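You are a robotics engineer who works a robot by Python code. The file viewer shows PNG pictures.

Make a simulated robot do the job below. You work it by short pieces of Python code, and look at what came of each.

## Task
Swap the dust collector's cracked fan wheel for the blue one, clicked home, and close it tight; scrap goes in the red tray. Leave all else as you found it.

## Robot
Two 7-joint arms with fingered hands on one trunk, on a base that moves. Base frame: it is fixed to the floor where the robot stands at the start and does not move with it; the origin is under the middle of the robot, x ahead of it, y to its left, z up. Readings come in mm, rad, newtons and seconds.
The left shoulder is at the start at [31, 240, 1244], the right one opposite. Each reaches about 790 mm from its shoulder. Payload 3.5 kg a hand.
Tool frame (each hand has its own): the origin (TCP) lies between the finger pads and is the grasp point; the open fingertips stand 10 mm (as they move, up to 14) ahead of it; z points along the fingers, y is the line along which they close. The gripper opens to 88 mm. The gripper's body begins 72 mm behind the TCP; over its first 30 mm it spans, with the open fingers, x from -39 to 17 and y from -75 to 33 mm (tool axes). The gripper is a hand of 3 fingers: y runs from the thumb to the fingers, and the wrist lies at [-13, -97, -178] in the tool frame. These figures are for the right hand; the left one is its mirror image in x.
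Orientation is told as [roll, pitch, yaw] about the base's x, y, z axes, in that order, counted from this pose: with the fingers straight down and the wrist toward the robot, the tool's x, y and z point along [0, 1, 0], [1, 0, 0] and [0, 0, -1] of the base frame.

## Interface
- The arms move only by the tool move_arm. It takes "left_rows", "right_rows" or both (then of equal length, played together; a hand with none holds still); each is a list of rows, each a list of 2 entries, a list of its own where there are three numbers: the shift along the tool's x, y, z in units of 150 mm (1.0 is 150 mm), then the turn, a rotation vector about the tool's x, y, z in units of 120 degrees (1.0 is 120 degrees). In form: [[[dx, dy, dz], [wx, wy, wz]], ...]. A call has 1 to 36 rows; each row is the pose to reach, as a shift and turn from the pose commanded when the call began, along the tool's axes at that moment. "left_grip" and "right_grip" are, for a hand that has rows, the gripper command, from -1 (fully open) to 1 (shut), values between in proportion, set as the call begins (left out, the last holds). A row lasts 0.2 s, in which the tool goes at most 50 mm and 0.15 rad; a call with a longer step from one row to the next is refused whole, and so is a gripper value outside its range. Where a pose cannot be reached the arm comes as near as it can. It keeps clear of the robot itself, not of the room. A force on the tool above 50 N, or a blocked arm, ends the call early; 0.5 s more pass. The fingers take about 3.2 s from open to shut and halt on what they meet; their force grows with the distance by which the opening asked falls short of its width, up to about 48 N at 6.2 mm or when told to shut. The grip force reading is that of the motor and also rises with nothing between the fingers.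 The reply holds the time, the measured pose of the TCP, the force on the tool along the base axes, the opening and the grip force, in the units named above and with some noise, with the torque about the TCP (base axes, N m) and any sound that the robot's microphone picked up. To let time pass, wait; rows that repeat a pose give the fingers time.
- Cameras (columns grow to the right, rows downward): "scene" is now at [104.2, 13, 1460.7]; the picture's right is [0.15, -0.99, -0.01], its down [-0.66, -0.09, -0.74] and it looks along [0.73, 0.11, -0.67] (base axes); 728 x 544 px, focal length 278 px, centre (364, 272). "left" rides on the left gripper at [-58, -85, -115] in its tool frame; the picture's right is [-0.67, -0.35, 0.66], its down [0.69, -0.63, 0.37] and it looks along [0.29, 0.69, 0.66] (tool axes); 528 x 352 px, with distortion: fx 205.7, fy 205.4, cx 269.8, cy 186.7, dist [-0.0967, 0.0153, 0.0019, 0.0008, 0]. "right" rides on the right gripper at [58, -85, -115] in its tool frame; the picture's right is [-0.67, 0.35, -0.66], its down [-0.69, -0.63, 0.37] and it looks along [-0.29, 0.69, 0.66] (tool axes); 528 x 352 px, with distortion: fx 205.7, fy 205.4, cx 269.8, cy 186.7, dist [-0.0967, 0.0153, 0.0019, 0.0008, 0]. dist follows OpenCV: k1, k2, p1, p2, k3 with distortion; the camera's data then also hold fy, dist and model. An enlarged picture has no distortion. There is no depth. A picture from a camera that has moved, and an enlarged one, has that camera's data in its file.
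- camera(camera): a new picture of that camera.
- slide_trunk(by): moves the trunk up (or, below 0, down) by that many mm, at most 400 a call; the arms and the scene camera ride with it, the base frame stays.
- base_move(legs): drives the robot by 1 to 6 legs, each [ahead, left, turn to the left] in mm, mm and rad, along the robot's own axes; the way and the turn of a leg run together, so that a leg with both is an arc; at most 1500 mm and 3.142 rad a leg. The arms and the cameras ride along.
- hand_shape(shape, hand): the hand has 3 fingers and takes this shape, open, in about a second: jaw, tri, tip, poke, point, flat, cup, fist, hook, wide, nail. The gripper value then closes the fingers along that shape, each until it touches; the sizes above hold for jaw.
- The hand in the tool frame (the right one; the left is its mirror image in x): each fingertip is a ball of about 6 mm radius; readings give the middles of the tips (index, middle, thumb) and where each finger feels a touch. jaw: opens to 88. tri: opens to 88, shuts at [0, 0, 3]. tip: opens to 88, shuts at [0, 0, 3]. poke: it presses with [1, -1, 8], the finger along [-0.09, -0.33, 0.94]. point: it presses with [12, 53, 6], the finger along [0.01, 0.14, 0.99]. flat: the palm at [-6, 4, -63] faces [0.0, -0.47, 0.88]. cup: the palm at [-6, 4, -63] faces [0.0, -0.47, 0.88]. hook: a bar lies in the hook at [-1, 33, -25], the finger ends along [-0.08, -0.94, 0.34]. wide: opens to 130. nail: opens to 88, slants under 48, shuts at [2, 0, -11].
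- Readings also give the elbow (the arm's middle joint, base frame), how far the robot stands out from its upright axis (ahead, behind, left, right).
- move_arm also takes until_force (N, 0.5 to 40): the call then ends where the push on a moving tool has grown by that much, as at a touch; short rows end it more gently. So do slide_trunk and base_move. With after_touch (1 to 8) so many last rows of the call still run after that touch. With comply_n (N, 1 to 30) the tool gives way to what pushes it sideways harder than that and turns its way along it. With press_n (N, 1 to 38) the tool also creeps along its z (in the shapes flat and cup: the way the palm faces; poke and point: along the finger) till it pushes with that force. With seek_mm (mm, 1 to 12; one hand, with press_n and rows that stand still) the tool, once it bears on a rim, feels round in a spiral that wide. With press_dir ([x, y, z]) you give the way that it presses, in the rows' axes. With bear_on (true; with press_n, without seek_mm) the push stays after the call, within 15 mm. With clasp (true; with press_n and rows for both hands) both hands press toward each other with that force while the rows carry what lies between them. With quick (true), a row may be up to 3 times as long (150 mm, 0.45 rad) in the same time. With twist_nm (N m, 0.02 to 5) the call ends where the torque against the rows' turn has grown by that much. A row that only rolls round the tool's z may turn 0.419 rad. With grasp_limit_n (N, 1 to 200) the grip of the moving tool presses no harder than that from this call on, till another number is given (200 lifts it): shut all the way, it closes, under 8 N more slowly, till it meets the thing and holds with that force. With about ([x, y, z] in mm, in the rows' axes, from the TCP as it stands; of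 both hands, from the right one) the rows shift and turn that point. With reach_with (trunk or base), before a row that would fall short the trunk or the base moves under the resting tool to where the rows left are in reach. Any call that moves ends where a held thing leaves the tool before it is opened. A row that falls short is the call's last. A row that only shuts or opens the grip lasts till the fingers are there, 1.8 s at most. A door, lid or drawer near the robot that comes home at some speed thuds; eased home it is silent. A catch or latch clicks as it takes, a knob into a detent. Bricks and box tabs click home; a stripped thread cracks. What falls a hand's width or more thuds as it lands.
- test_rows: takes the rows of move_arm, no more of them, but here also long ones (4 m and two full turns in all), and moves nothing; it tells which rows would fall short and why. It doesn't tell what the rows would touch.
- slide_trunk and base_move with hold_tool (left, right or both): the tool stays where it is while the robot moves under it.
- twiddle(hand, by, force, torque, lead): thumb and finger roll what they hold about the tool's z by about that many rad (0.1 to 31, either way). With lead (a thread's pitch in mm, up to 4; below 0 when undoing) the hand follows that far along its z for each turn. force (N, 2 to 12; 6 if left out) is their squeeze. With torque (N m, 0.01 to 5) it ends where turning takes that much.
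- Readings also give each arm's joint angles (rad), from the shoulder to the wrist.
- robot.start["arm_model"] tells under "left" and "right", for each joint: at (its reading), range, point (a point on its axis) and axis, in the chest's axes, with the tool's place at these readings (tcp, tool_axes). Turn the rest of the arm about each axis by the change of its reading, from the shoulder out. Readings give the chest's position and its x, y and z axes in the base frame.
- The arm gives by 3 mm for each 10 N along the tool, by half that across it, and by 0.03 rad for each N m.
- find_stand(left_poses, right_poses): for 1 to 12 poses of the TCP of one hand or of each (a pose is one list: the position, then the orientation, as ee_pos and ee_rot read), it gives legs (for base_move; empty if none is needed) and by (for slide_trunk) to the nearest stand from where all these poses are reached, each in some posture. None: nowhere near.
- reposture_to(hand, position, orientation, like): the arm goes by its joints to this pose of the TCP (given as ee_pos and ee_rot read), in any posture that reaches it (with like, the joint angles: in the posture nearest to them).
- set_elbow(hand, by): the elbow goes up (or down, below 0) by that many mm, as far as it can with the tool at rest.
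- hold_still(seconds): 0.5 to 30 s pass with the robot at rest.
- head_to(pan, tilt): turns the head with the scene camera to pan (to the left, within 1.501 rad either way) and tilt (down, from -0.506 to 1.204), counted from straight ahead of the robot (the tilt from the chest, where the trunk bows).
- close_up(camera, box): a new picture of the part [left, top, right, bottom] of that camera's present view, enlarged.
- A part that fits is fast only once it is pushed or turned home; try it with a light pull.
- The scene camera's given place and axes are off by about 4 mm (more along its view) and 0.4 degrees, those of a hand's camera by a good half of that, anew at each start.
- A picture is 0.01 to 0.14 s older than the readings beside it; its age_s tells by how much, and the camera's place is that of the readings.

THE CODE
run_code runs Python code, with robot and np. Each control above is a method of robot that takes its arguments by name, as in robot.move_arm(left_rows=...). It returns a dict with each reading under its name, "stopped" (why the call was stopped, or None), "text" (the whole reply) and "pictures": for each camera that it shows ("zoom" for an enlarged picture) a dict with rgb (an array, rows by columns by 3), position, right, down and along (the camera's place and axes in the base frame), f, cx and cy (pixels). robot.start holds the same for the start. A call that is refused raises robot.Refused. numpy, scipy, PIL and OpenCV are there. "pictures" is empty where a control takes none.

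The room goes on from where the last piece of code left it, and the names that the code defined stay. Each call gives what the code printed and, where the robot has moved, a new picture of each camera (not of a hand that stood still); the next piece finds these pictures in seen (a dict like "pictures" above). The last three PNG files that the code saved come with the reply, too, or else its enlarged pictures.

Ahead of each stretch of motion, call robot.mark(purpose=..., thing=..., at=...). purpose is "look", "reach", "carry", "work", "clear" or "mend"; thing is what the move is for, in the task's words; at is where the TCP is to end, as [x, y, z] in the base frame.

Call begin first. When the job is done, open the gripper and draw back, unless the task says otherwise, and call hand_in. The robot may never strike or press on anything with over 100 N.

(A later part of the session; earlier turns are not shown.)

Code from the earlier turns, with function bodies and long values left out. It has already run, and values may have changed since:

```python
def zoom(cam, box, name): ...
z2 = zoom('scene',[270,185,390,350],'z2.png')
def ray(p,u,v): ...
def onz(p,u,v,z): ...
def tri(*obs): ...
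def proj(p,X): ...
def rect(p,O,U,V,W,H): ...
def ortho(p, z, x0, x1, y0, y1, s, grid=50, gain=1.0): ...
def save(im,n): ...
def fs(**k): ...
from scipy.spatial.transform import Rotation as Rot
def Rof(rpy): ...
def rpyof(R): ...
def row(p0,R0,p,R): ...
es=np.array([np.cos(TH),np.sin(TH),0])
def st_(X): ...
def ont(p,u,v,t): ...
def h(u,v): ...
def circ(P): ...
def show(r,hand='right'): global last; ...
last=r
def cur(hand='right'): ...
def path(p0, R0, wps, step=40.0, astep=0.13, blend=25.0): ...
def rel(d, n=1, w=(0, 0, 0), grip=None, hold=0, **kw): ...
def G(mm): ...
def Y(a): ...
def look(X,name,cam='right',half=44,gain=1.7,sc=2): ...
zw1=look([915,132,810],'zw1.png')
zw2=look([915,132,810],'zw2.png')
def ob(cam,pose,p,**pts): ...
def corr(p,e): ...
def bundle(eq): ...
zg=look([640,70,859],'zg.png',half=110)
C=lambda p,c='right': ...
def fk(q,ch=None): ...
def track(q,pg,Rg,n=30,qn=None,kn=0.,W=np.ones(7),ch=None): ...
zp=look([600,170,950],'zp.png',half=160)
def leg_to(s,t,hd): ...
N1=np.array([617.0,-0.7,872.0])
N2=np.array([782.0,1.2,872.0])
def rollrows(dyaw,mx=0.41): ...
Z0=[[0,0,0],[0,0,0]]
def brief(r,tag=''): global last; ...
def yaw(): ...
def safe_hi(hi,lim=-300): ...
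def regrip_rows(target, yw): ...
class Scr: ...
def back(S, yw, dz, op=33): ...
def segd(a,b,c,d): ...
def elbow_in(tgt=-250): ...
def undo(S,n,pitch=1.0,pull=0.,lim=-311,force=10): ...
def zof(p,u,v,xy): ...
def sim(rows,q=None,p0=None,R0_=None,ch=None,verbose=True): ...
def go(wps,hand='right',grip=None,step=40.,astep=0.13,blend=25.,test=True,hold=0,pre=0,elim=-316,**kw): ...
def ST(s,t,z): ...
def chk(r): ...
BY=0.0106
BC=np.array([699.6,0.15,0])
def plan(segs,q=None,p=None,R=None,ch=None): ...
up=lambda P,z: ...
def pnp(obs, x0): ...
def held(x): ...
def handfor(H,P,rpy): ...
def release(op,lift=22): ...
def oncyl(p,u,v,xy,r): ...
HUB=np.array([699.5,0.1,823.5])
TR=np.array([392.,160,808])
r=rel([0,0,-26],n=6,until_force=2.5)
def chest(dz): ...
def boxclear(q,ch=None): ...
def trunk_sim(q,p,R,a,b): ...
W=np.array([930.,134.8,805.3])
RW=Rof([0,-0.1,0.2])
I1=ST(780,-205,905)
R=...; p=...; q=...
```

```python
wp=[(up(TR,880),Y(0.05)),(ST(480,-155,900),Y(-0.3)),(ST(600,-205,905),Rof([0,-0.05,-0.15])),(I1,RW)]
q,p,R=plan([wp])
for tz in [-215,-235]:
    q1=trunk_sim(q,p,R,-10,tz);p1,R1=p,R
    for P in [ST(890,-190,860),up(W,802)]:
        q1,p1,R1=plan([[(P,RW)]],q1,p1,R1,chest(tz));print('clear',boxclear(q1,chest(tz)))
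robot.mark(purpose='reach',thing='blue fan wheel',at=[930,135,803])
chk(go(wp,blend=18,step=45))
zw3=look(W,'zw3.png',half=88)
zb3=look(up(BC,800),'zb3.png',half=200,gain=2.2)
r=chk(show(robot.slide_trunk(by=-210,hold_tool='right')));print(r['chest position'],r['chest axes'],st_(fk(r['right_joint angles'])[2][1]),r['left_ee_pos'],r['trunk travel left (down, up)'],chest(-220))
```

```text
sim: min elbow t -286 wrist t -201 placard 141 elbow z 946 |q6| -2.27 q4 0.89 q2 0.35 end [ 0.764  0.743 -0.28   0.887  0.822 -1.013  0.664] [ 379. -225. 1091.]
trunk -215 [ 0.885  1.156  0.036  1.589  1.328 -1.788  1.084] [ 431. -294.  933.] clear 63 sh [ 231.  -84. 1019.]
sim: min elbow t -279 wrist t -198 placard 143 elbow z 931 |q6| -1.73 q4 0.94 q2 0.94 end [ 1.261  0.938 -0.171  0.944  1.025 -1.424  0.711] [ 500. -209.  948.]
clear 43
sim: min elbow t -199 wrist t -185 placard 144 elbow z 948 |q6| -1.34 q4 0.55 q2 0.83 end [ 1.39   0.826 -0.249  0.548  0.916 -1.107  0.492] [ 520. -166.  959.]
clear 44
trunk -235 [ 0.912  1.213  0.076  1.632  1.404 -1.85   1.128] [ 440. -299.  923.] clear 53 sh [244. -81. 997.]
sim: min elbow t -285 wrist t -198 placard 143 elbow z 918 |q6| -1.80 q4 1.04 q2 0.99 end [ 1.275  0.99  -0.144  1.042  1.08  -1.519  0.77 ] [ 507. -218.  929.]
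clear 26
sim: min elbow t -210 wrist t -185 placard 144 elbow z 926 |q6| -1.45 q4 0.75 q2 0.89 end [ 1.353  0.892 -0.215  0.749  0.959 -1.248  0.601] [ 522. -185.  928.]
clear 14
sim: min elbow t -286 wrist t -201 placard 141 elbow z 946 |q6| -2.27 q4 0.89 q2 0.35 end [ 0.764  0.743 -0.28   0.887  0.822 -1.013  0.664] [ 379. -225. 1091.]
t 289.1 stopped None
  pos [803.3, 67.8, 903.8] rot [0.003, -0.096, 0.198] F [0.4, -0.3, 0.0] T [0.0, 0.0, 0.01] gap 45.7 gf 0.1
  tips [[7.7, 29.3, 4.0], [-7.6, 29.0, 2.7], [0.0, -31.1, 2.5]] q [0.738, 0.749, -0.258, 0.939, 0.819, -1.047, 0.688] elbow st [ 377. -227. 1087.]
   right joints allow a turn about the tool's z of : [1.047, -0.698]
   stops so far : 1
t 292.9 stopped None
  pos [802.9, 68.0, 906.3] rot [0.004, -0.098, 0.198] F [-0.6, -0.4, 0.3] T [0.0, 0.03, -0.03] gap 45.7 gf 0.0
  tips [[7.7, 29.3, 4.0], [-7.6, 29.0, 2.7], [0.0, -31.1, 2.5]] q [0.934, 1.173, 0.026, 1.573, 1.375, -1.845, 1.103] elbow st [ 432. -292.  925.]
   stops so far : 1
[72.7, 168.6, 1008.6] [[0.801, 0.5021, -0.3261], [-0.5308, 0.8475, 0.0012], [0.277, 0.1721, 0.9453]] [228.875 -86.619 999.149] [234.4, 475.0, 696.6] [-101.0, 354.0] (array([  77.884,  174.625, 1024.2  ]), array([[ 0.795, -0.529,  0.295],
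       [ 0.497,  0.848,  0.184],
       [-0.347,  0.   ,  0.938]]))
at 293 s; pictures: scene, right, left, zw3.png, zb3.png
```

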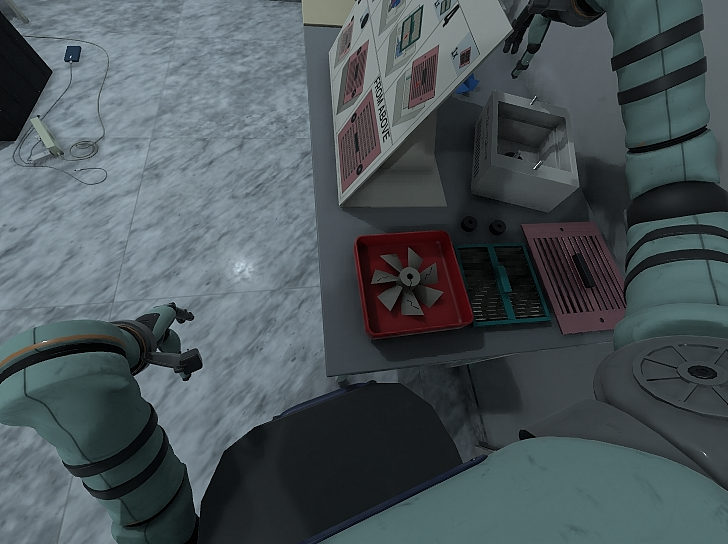

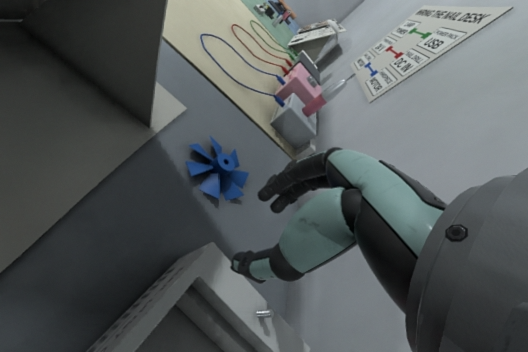

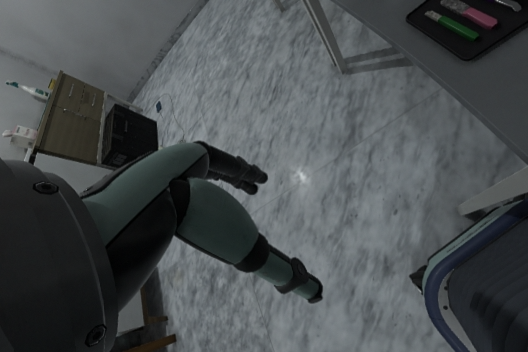

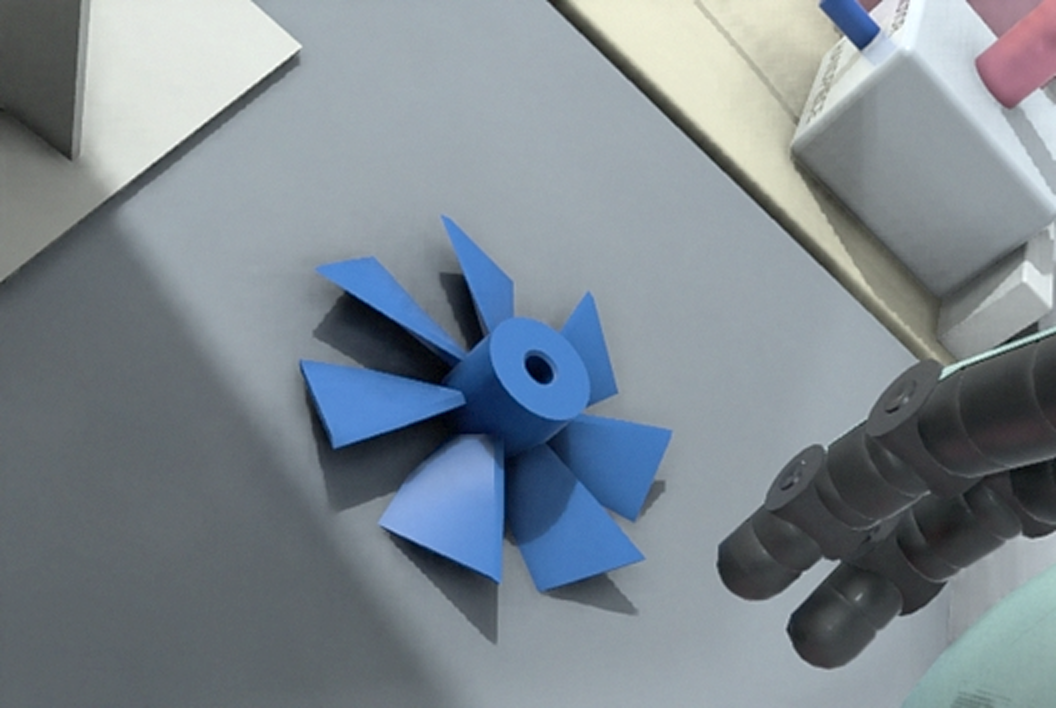

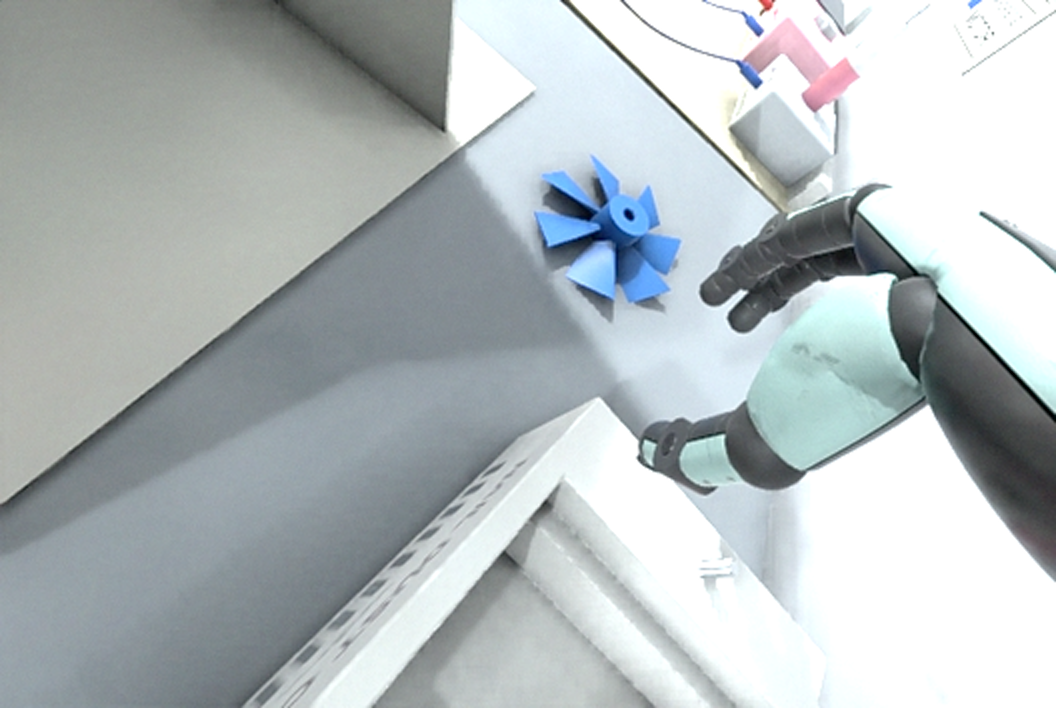

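```python
print(tri((C(zw3),540,368),(C(zw2),537,349),(C(zw1),537,336),(C(zg),829,102)),onz(C(zw3),540,368,806))
W=onz(C(zw3),540,368,806)
print(circ([onz(C(zw3),*uv,806) for uv in [(520,317),(560,333),(585,368),(588,398),(560,421),(520,404),(495,372),(491,345)]]))
print('support foot',st_(onz(C(zw3),76,158,784)), 'apex',st_(tri((C(zp),849,199),(C(z2,'scene'),371,200))[0]))
for pitch in [-0.1,-0.13]:
  RW=Rof([0,pitch,0.2]);q=last['right_joint angles'];p,R=cur()
  for P in [ST(860,-195,890),up(W,850),up(W,825),up(W,803)]:
    q,p,R=plan([[(P,RW)]],q,p,R);print('clear',boxclear(q),'cam',st_(p+R@np.array([58,-85,-115])).round())
  print(robot.test_rows(right_rows=path(*cur(),[(up(W,850),RW),(up(W,801),RW)]))['text'][:250])
```

```text
(array([928.504, 134.659, 805.65 ]), [0.6594629619619895, 0.3596859406801787, 0.7936452244520446, 0.7591163628042169]) [927.455 134.073 806.   ]
(array([927.832, 133.857]), np.float64(15.056019219521941), np.float64(0.23725361198341838))
support foot [900.238 -78.381 784.   ] apex [774.307 -60.256 978.391]
sim: min elbow t -277 wrist t -199 placard 148 elbow z 925 |q6| -1.79 q4 1.13 q2 1.01 end [ 1.225  1.015 -0.133  1.132  1.144 -1.63   0.84 ] [ 487. -234.  938.]
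clear 46 cam [ 773. -124.  996.]
sim: min elbow t -219 wrist t -188 placard 139 elbow z 941 |q6| -1.55 q4 0.60 q2 0.87 end [ 1.468  0.87  -0.25   0.601  0.966 -1.277  0.551] [ 521. -172.  968.]
clear 57 cam [ 832. -114.  956.]
sim: min elbow t -172 wrist t -181 placard 145 elbow z 956 |q6| -1.22 q4 0.60 q2 0.86 end [ 1.429  0.856 -0.257  0.596  0.953 -1.22   0.54 ] [ 519. -172.  956.]
clear 44 cam [ 832. -114.  931.]
sim: min elbow t -170 wrist t -181 placard 155 elbow z 947 |q6| -1.16 q4 0.58 q2 0.84 end [ 1.403  0.841 -0.265  0.577  0.94  -1.163  0.524] [ 518. -170.  947.]
clear 34 cam [ 832. -114.  909.]
every row is in reach
right fingertips at the last pose, as now bent (base frame): [[955.0, 147.0, 799.0], [958.0, 131.0, 800.0], [898.0, 127.0, 795.0]]
sim: min elbow t -278 wrist t -199 placard 147 elbow z 924 |q6| -1.79 q4 1.17 q2 1.02 end [ 1.197  1.019 -0.123  1.169  1.124 -1.604  0.847] [ 484. -237.  933.]
clear 44 cam [ 770. -124.  993.]
sim: min elbow t -223 wrist t -188 placard 139 elbow z 936 |q6| -1.52 q4 0.67 q2 0.88 end [ 1.423  0.879 -0.238  0.674  0.953 -1.271  0.581] [ 517. -179.  958.]
clear 48 cam [ 829. -113.  953.]
sim: min elbow t -179 wrist t -180 placard 146 elbow z 946 |q6| -1.21 q4 0.67 q2 0.87 end [ 1.385  0.865 -0.245  0.668  0.937 -1.213  0.571] [ 515. -179.  946.]
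clear 35 cam [ 829. -113.  928.]
sim: min elbow t -178 wrist t -180 placard 156 elbow z 938 |q6| -1.16 q4 0.65 q2 0.85 end [ 1.358  0.851 -0.253  0.65   0.922 -1.157  0.557] [ 513. -178.  938.]
clear 25 cam [ 829. -113.  906.]
every row is in reach
right fingertips at the last pose, as now bent (base frame): [[955.0, 147.0, 800.0], [958.0, 131.0, 801.0], [899.0, 127.0, 794.0]]
at 293 s; pictures: scene
```

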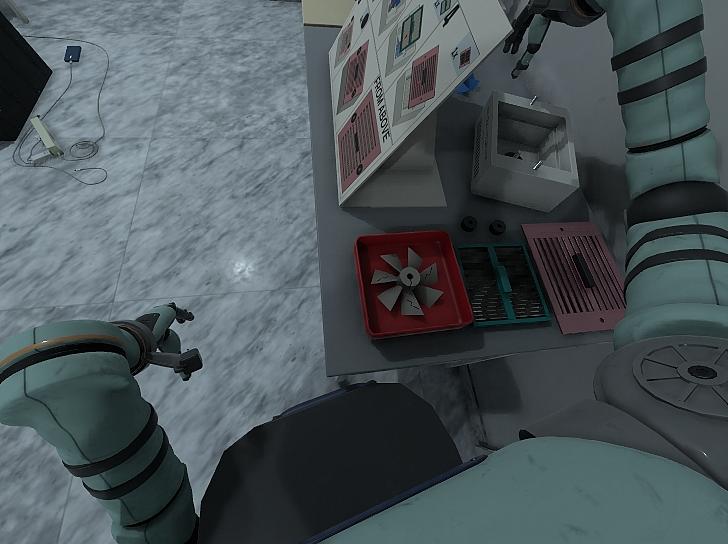

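```python
RW=Rof([0,-0.09,0.2]);W=np.array([927.8,134.1,806.])
chk(go([(ST(870,-193,890),RW),(up(W,850)-8*es,RW),(up(W,823),RW)],grip=G(42),blend=15,step=32))
zw4=look(W+[0,0,5],'zw4.png',half=66)
print(boxclear(last['right_joint angles']),proj(C(zw4),W),last['chest position'])
```

```text
sim: min elbow t -281 wrist t -200 placard 140 elbow z 925 |q6| -1.81 q4 0.56 q2 0.85 end [ 1.446  0.85  -0.262  0.561  0.956 -1.213  0.524] [ 521. -168.  959.]
t 295.3 stopped None
  pos [929.1, 133.4, 820.9] rot [-0.004, -0.096, 0.198] F [-0.1, 0.1, -0.4] T [0.01, 0.02, -0.01] gap 42.5 gf 0.1
  tips [[8.6, 26.2, 5.3], [-7.5, 27.0, 2.8], [0.2, -28.1, 1.8]] q [1.428, 0.857, -0.251, 0.592, 0.951, -1.22, 0.534] elbow st [ 517. -171.  958.]
   right joints allow a turn about the tool's z of : [0.524, -0.175]
   stops so far : 1
45 [[498.347 362.984]] [72.8, 169.7, 1009.9]
at 295 s; pictures: scene, right, zw4.png
```

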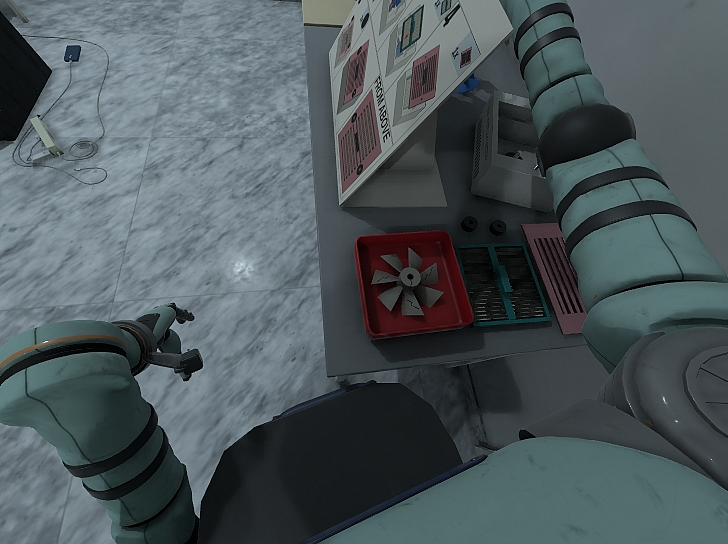

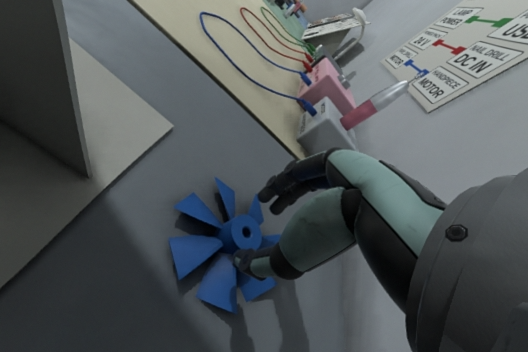

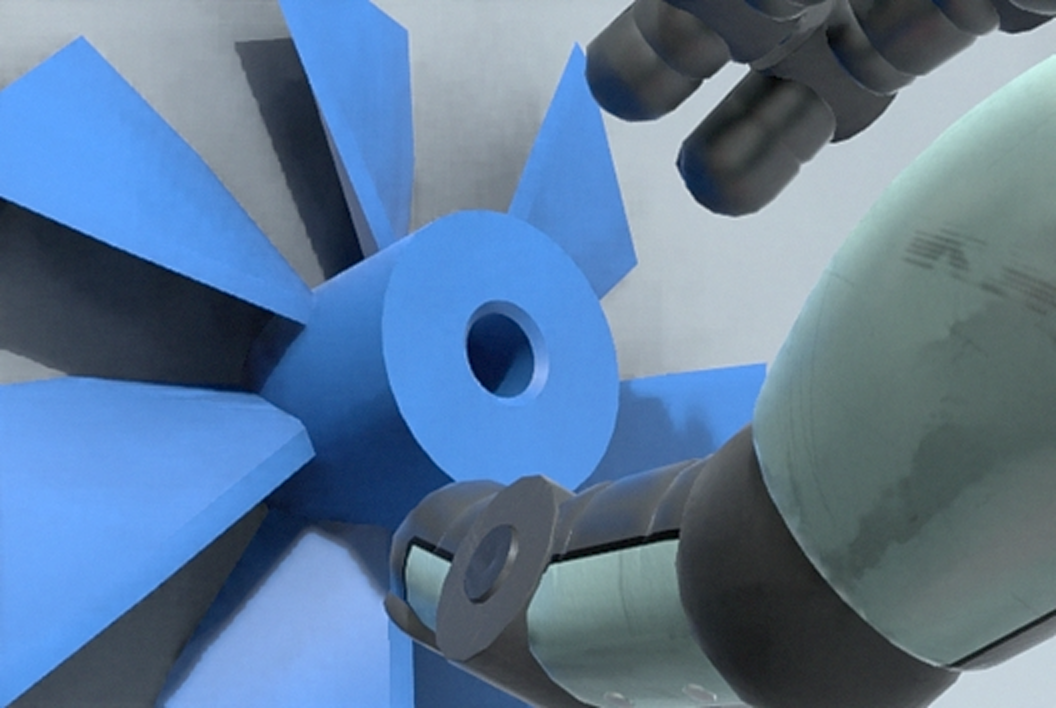

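```python
c=C(zw4);rim=[(470,209),(520,219),(570,258),(605,315),(619,385),(605,452),(425,455),(395,400),(382,330),(392,265),(420,228)]
print(tri((c,507,353),(C(zw3),540,368),(C(zw2),537,349),(C(zg),829,102)))
for z in [805,806,807]:print(z,circ([onz(c,*uv,z) for uv in rim]))
W=np.r_[circ([onz(c,*uv,806) for uv in rim])[0],806]
r=go([(up(W,803.0)+0.3*es,RW)],step=8,until_force=3)
show(robot.move_arm(right_rows=[Z0,Z0],right_grip=1,grasp_limit_n=14))
GW=cur()
zw5=look(W,'zw5.png',half=66)
zw5w=look(W,'zw5w.png',half=150)
```

```text
(array([928.818, 134.489, 805.483]), [0.9316215478485609, 0.5985178460468114, 0.2770717387940281, 0.9126095388003741])
805 (array([930.342, 133.836]), np.float64(15.305509229988546), np.float64(0.09843896523584225))
806 (array([929.488, 134.161]), np.float64(15.181518977048373), np.float64(0.09764150910340604))
807 (array([928.633, 134.487]), np.float64(15.05752872414192), np.float64(0.09684405297098694))
sim: min elbow t -167 wrist t -182 placard 149 elbow z 955 |q6| -1.18 q4 0.51 q2 0.83 end [ 1.438  0.83  -0.264  0.507  0.936 -1.142  0.483] [ 522. -163.  955.]
t 296.6 stopped None
  pos [929.6, 134.9, 804.5] rot [-0.004, -0.085, 0.2] F [-0.3, -0.7, 0.4] T [0.0, 0.04, -0.02] gap 42.5 gf 0.1
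  tips [[8.6, 26.2, 5.3], [-7.5, 27.0, 2.8], [0.2, -28.1, 1.8]] q [1.435, 0.834, -0.258, 0.531, 0.939, -1.168, 0.499] elbow st [ 518. -165.  957.]
   right joints allow a turn about the tool's z of : [0.524, -0.175]
   stops so far : 1
t 298.3 stopped None
  pos [929.7, 134.7, 804.4] rot [-0.004, -0.085, 0.198] F [0.5, 0.5, -0.3] T [0.01, 0.03, 0.01] gap 19.9 gf 14.4
  tips [[8.0, 14.4, 4.4], [-7.0, 15.6, 2.7], [0.4, -17.8, 1.5]] q [1.433, 0.836, -0.258, 0.531, 0.939, -1.168, 0.499] elbow st [ 518. -165.  957.]
   left_mean force : [-0.09, 0.16, -0.02]
   right_mean force : [0.09, 0.23, 0.04]
   right_touch : [[6.1, 11.3, 4.1], [-6.9, 12.2, 2.3], [0.4, -15.5, 1.7]]
   right joints allow a turn about the tool's z of : [0.524, -0.175]
   stops so far : 1
at 298 s; pictures: scene, right, zw5.png, zw5w.png
```

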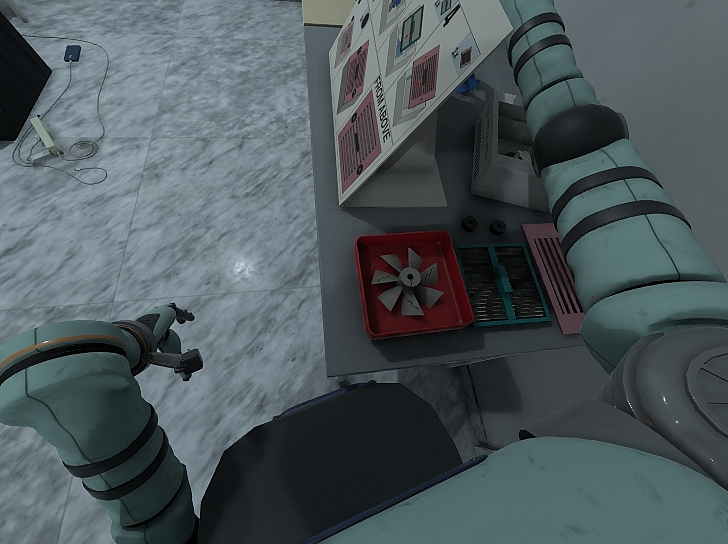

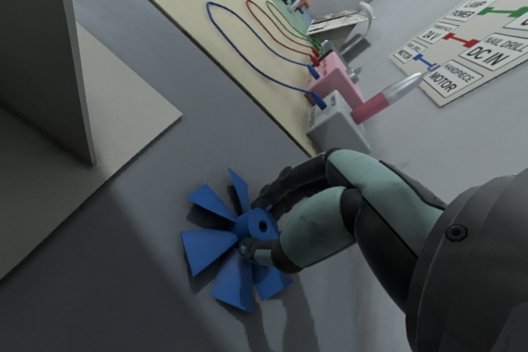

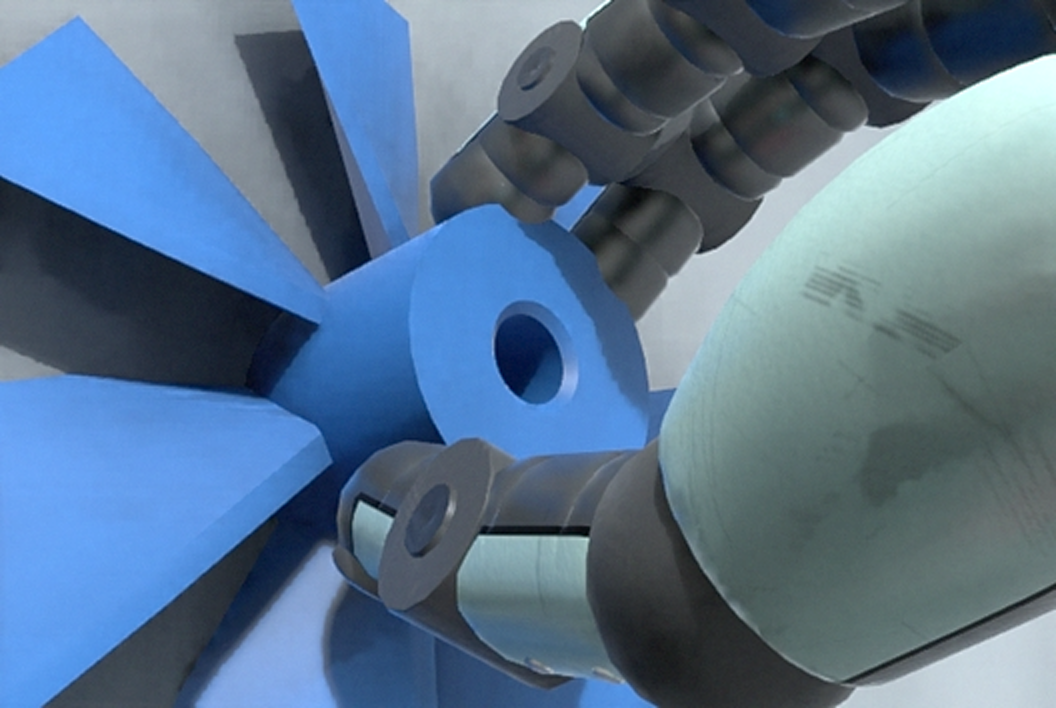

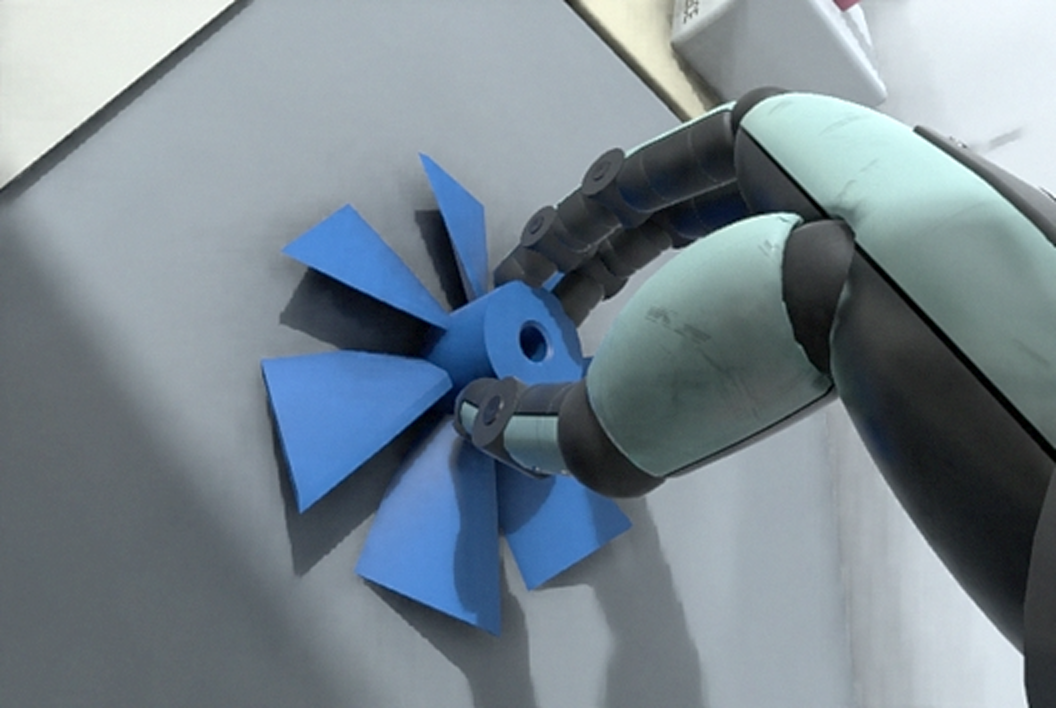

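```python
robot.mark(purpose='carry',thing='blue fan wheel',at=[699.5,0.1,822])
chk(go([(up(W,835)-4*es,RW),(ST(885,-190,905),RW),(ST(775,-205,912),RW)],blend=15,step=32))
assert last['right_finger_gap']>14
r=chk(show(robot.slide_trunk(by=210,hold_tool='right')));print(r['chest position'],r['trunk travel left (down, up)'])
p,R=cur()
zw6=look(p+[0,0,2],'zw6.png',half=66)
zw6w=look(p+[0,0,2],'zw6w.png',half=150)
```

```text
sim: min elbow t -290 wrist t -202 placard 140 elbow z 924 |q6| -1.89 q4 0.56 q2 0.85 end [ 0.942  1.156  0.049  1.577  1.384 -1.894  1.109] [ 438. -290.  924.]
t 301.1 stopped None
  pos [797.0, 64.9, 911.8] rot [0.002, -0.091, 0.204] F [-0.8, -0.5, -1.0] T [0.01, 0.01, 0.03] gap 18.8 gf 13.7
  tips [[7.9, 13.7, 3.6], [-7.9, 16.4, 2.7], [1.8, -19.0, 3.1]] q [0.932, 1.178, 0.047, 1.587, 1.407, -1.883, 1.112] elbow st [ 431. -293.  932.]
   right_touch : [[6.6, 10.3, 2.8], [-7.6, 12.0, 2.6], [0.5, -15.0, 3.5]]
   right joints allow a turn about the tool's z of : [1.222, -1.745]
   stops so far : 1
t 304.6 stopped None
  pos [797.9, 63.2, 911.3] rot [0.003, -0.091, 0.207] F [-0.1, 0.2, -0.2] T [-0.02, 0.01, 0.02] gap 18.3 gf 14.0
  tips [[7.9, 13.7, 3.6], [-7.9, 16.4, 2.7], [-1.7, -19.2, 1.2]] q [0.719, 0.757, -0.236, 0.986, 0.836, -1.089, 0.691] elbow st [ 373. -235. 1087.]
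   right_touch : [[5.7, 11.5, 3.1], [-6.7, 12.1, 3.3], [-0.9, -15.2, 3.3]]
   stops so far : 1
[2.9, 126.3, 1235.5] [-311.0, 144.0]
at 305 s; pictures: scene, right, left, zw6.png, zw6w.png
```

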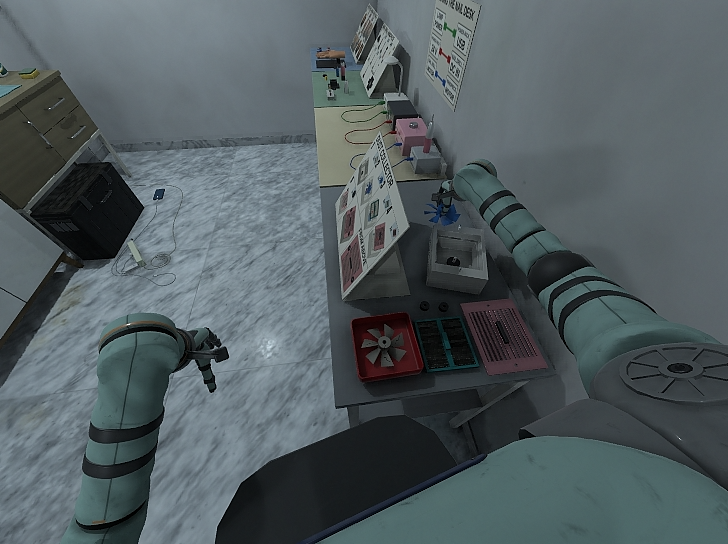

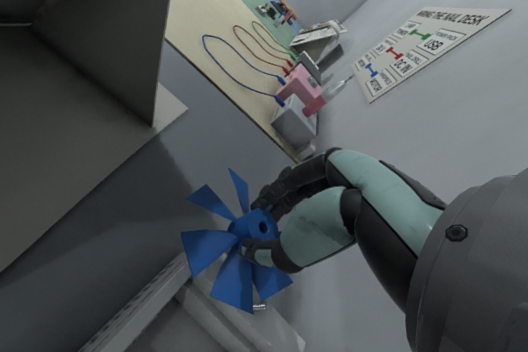

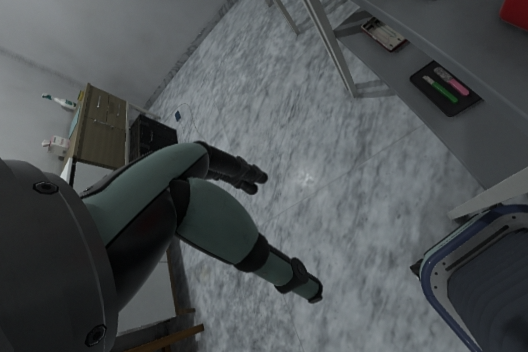

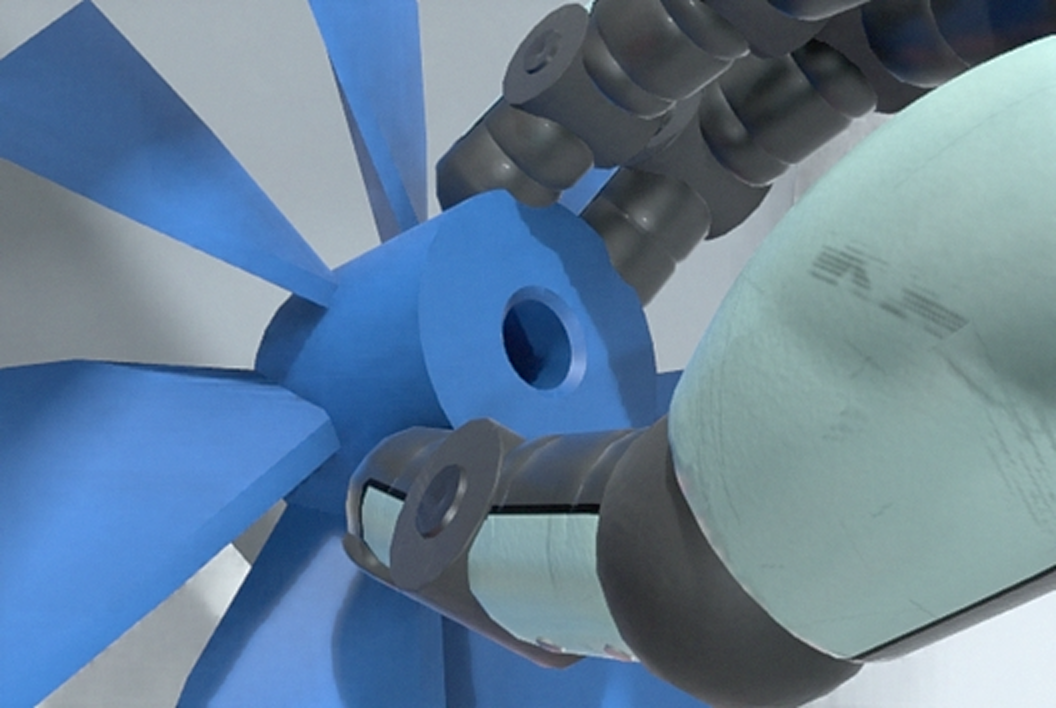

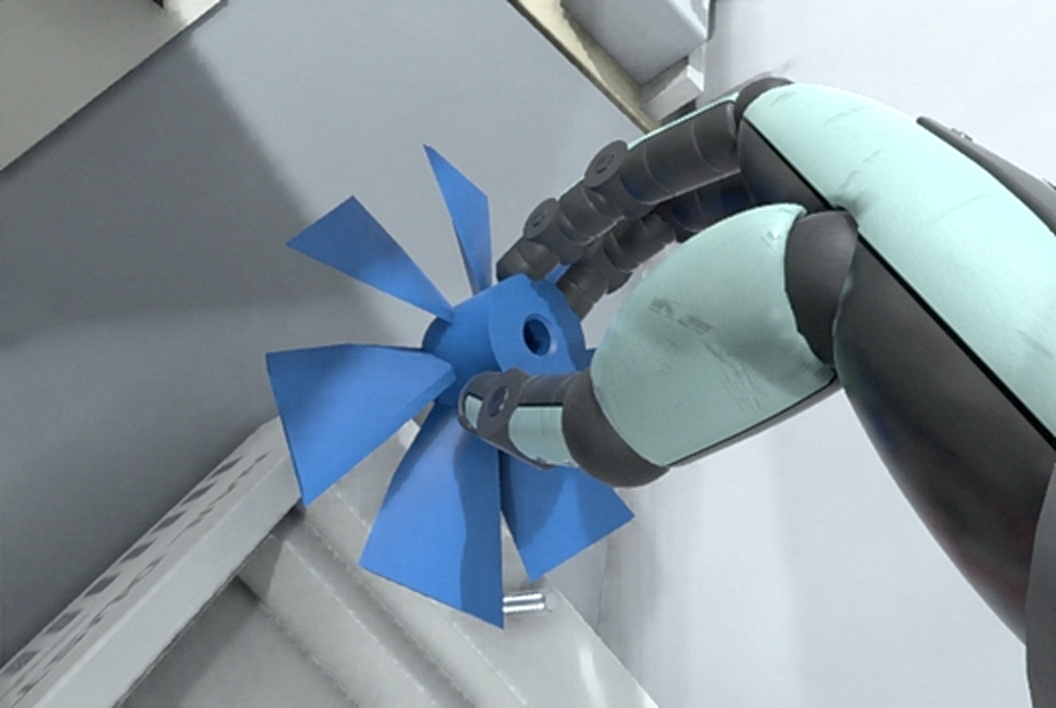

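```python
print('left',st_(last['left_ee_pos']),last['left_ee_rot'])
h0=onz(C(zw5),536,353,806.7)
HW=(GW[1].T@(h0-GW[0]),GW[1].T@Rot.from_euler('z',0.2).as_matrix());print(HW[0])
p,R=cur();print('pred',proj(C(zw6),p+R@HW[0]),'seen 544,338')
print('tip radii',[np.linalg.norm((onz(C(zw5w),*uv,z)-h0)[:2]).round(1) for uv,z in [((349,203),782),((261,360),782),((356,573),782),((300,513),797),((500,635),797)]])
chk(go([handfor(HW,up(HUB,912),[0,0,0]),handfor(HW,up(HUB,863),[0,0,0])],blend=12,step=32))
p,R=cur();print('hub at',p+R@HW[0],Rot.from_matrix(R@HW[1]).as_euler('xyz'))
zw7=look(p+[0,0,2],'zw7.png',half=66)
zw7w=look(p+[0,0,-25],'zw7w.png',half=150,gain=2.2)
print(proj(C(zw7),p+R@HW[0]))
```

```text
left [379.905 368.852 905.9  ] [0.005, 0.244, 0.56]
[-1.175 -0.017 -2.305]
pred [[536.42  359.417]] seen 544,338
tip radii [np.float64(51.2), np.float64(51.6), np.float64(51.5), np.float64(58.5), np.float64(55.8)]
sim: min elbow t -294 wrist t -207 placard 168 elbow z 1031 |q6| -1.41 q4 1.08 q2 0.77 end [ 0.291  0.784 -0.144  1.494  0.655 -1.285  1.162] [ 274. -286. 1031.]
t 306.5 stopped None
  pos [699.4, 2.4, 860.9] rot [0.0, -0.079, -0.001] F [-0.1, 0.2, -0.1] T [-0.05, 0.04, -0.02] gap 18.6 gf 14.0
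  tips [[7.9, 13.8, 4.1], [-7.9, 16.4, 2.7], [1.1, -18.3, 2.1]] q [0.286, 0.778, -0.129, 1.506, 0.663, -1.299, 1.155] elbow st [ 271. -283. 1030.]
   right_touch : [[6.3, 10.8, 3.8], [-7.0, 11.6, 2.9], [-0.2, -14.3, 3.3]]
   right joints allow a turn about the tool's z of : [1.92, -1.92]
   stops so far : 1
hub at [699.2     1.225 863.197] [0.004 0.006 0.001]
[[536.367 359.697]]
at 306 s; pictures: scene, right, zw7.png, zw7w.png
```

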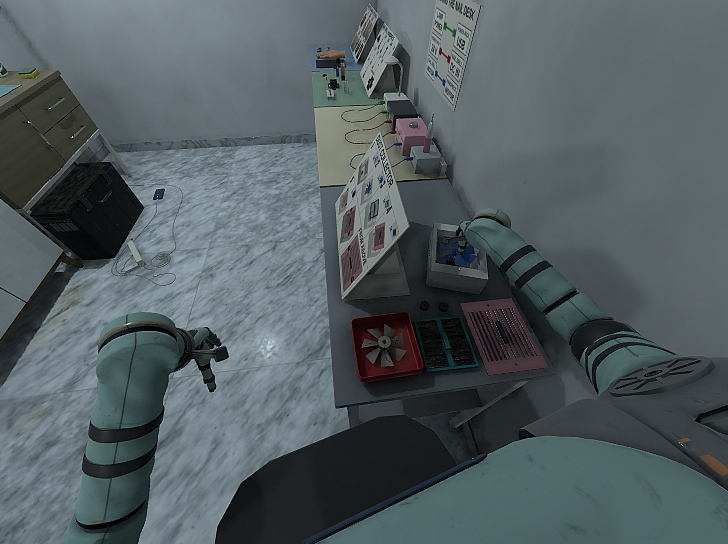

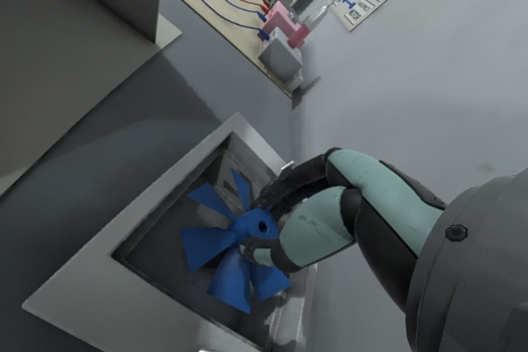

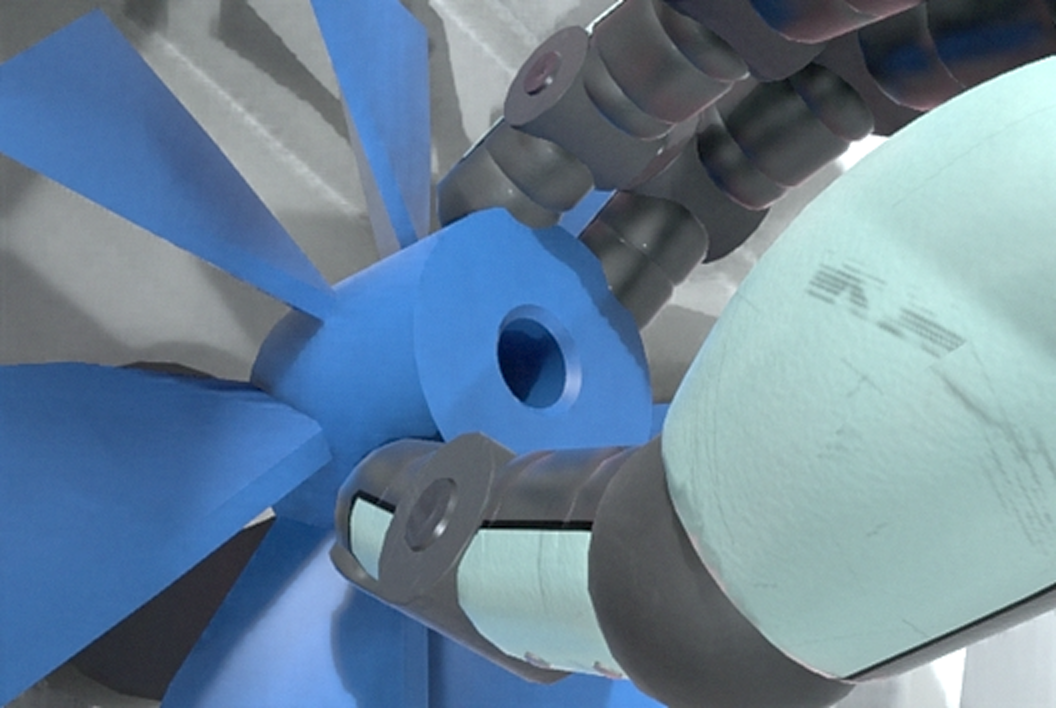

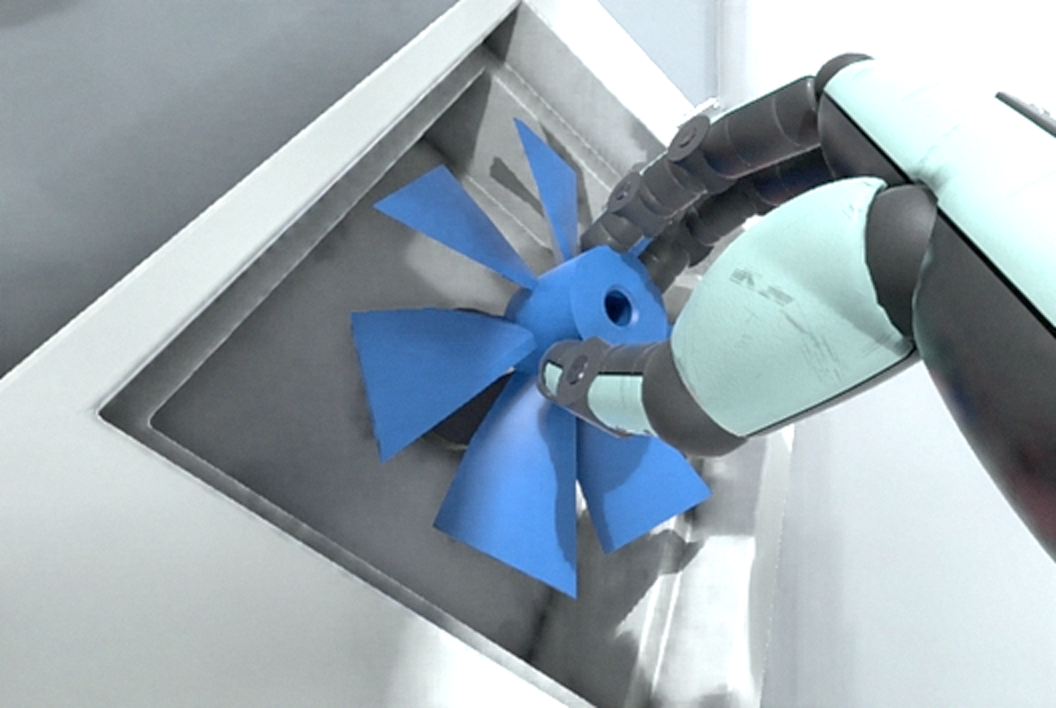

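```python
c0=C(zw5w)
zu=np.mean([oncyl(c0,*uv,h0,51.5)[2] for uv in [(300,513),(500,635)]]);print(zu)
UP0=[(419,151),(281,251),(300,513),(500,635),(632,526)];LO0=[(484,206),(349,203),(261,360),(356,573),(528,590)]
WM=[onz(c0,*uv,zu)-h0 for uv in UP0]+[onz(c0,*uv,782)-h0 for uv in LO0]+[onz(c0,536,342,h0[2])-h0]
print([round(np.linalg.norm(m[:2]),1) for m in WM])
uvs=[(513,117),(373,208),(382,462),(577,599),(712,494),(576,171),(442,164),(351,313),(433,526),(607,554),(621,306)]
xw=pnp([(C(zw7w),uv,m) for uv,m in zip(uvs,WM)],[699,1,863,0,0,-.2]);print(xw)
```

```text
code51:8: RuntimeWarning: invalid value encountered in sqrt
  return o+d*(-b-np.sqrt(b*b-4*a*cc))/2/a
nan
[np.float64(nan), np.float64(nan), np.float64(nan), np.float64(nan), np.float64(nan), np.float64(50.9), np.float64(51.2), np.float64(51.6), np.float64(51.5), np.float64(50.7), np.float64(0.1)]
Traceback (most recent call last):
  File "code62", line 8, in <module>
    xw=pnp([(C(zw7w),uv,m) for uv,m in zip(uvs,WM)],[699,1,863,0,0,-.2]);print(xw)
  File "code40", line 7, in pnp
    s=least_squares(f,np.array(x0,float),x_scale=[1,1,1,.01,.01,.01]);print('res',s.fun.round(1));return s.x
ValueError: Residuals are not finite in the initial point.
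at 306 s; pictures: none, as the robot has not moved
```

```python
for z in [792,794,796,798,800]: print(z,[round(float(np.linalg.norm((onz(c0,*uv,z)-h0)[:2])),1) for uv in UP0])
print([tri((c0,*a),(C(zw3),*b))[0] for a,b in zip(UP0,[(443,214),(315,268),(334,448),(499,583),(644,560)])])
zu=min(np.arange(790,802,.25),key=lambda z:np.std([np.linalg.norm((onz(c0,*uv,z)-h0)[:2]) for uv in UP0]));print(zu)
WM=[onz(c0,*uv,zu)-h0 for uv in UP0]+[onz(c0,*uv,782)-h0 for uv in LO0]+[onz(c0,536,342,h0[2])-h0]
xw=pnp([(C(zw7w),uv,m) for uv,m in zip(uvs,WM)],[699,1,863,0,0,-.2]);print(xw)
```

```text
792 [56.7, 55.9, 56.3, 55.8, 55.9]
794 [55.7, 56.4, 57.2, 55.8, 54.3]
796 [54.7, 56.9, 58.1, 55.8, 52.7]
798 [53.8, 57.4, 59.0, 55.9, 51.2]
800 [53.0, 58.0, 59.9, 56.0, 49.8]
[array([953.125, 185.224, 791.148]), array([904.933, 184.023, 789.547]), array([874.897, 144.37 , 789.501]), array([886.913,  97.345, 790.298]), array([930.182,  77.624, 791.355])]
792.0
res [ 0.1 -1.   0.3 -1.4 -0.9  1.6 -1.1 -3.1  0.8  0.7 -0.1  2.1  0.7  0.3
 -1.2 -0.   1.9  1.5 -0.6 -0.1  0.4 -0.2]
[699.242   1.442 863.908   0.005  -0.     -0.237]
at 306 s; pictures: none, as the robot has not moved
```

```python
robot.mark(purpose='work',thing='blue fan wheel',at=[699.5,1,821])
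p,R=cur()
rows=[[list(map(float,R.T@np.array([0.3,-1.1,-z])/150)),[0,0,0]] for z in [5,10,14,17,20,23,26,30,34,38,42]]
r=show(robot.move_arm(right_rows=rows,until_force=4))
p,R=cur();print('hub at',p+R@HW[0])
zw8=look(p+[0,0,2],'zw8.png',half=66,gain=2.2);print(proj(C(zw8),p+R@HW[0]))
```

```text
t 309.0 stopped None
  pos [699.6, 1.7, 820.5] rot [0.0, -0.082, 0.0] F [2.2, -0.5, 1.1] T [0.01, 0.02, 0.02] gap 18.7 gf 14.3
  tips [[7.9, 13.8, 4.1], [-7.1, 16.0, 2.6], [-0.7, -17.2, 2.5]] q [0.288, 0.735, -0.171, 1.391, 0.569, -1.155, 1.124] elbow st [ 268. -273. 1021.]
   right_touch : [[6.0, 11.3, 2.4], [-7.4, 12.9, 2.6], [0.4, -13.7, 3.2]]
   right joints allow a turn about the tool's z of : [1.745, -1.571]
   heard : snap
   stops so far : 1
hub at [699.394   0.525 822.796]
[[536.259 360.144]]
at 309 s; pictures: scene, right, zw8.png
```

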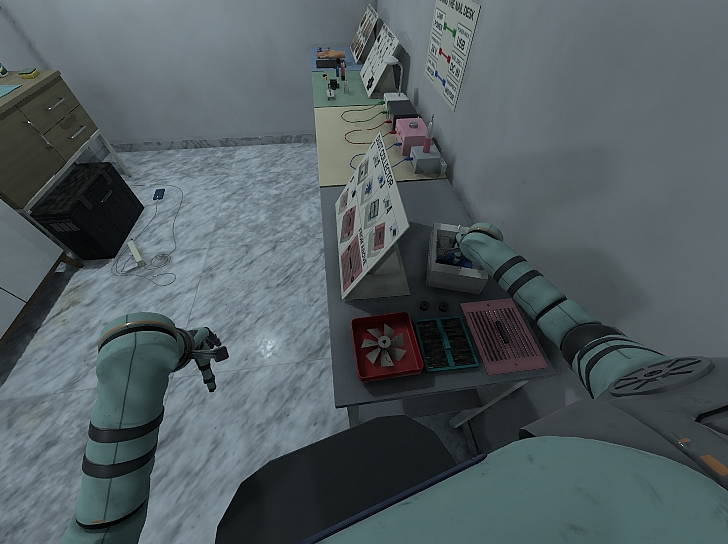

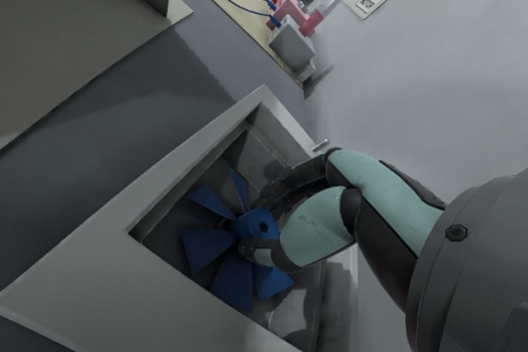

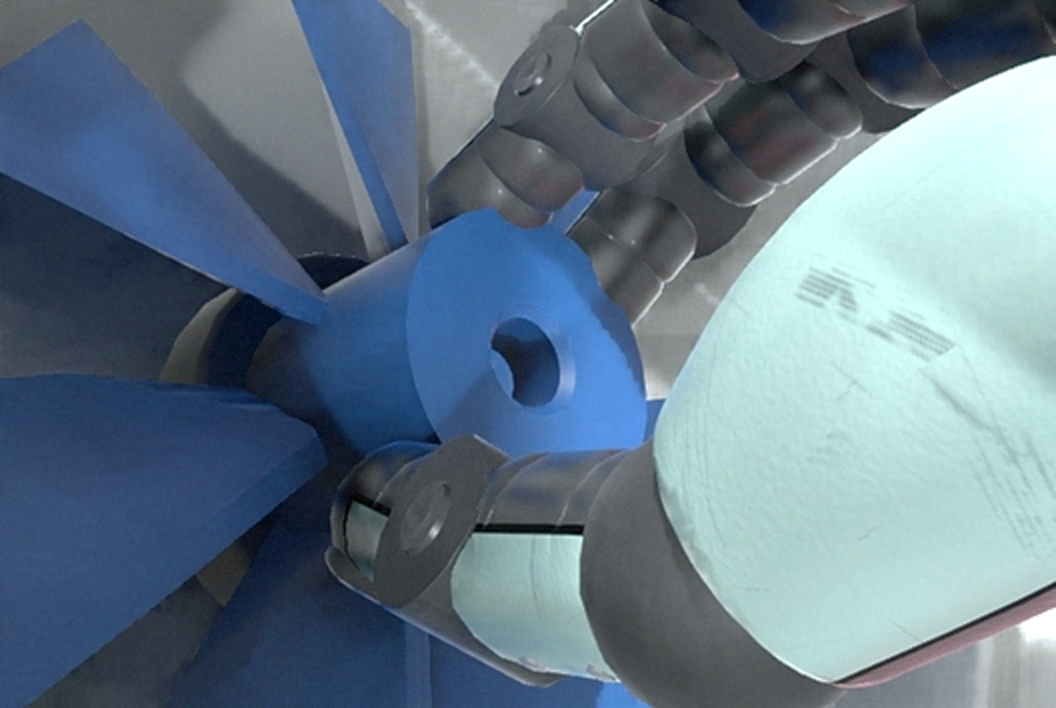

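```python
r=rel([0,0,-3.5],n=3,until_force=9,hold=2)
p,R=cur();zw9=look(p+[0,0,2],'zw9.png',half=66,gain=2.2)
r=rel([0,0,2.5],n=2,hold=2)
p,R=cur();zw10=look(p+[0,0,2],'zw10.png',half=66,gain=2.2)
```

```text
t 310.2 stopped None
  pos [699.2, 1.1, 819.6] rot [0.0, -0.084, 0.0] F [3.1, -1.9, 6.3] T [-0.04, 0.0, 0.0] gap 19.2 gf 14.0
  tips [[7.9, 13.8, 4.1], [-7.0, 16.6, 2.9], [-0.7, -17.2, 2.5]] q [0.288, 0.733, -0.171, 1.388, 0.564, -1.15, 1.124] elbow st [ 272. -273. 1022.]
   left_mean force : [0.06, 0.08, 0.37]
   right_mean force : [2.85, -1.82, 6.33]
   right_touch : [[5.7, 12.8, 2.9], [-6.9, 12.7, 2.9], [-0.1, -13.7, 2.4]]
   right joints allow a turn about the tool's z of : [1.745, -1.571]
   stops so far : 1
t 311.1 stopped None
  pos [699.3, 1.4, 819.9] rot [-0.002, -0.082, 0.0] F [1.7, -3.5, 3.3] T [-0.02, -0.03, -0.04] gap 19.2 gf 13.9
  tips [[7.9, 13.8, 4.1], [-7.2, 16.7, 3.3], [-0.7, -17.2, 2.5]] q [0.29, 0.731, -0.171, 1.389, 0.565, -1.157, 1.126] elbow st [ 273. -273. 1019.]
   left_mean force : [0.07, -0.19, -0.14]
   right_mean force : [1.05, -2.92, 3.86]
   right_touch : [[6.5, 12.4, 2.3], [-7.0, 12.8, 3.6], [-0.5, -14.0, 1.9]]
   right joints allow a turn about the tool's z of : [1.745, -1.745]
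   stops so far : 1
at 311 s; pictures: scene, zw9.png, zw10.png
```

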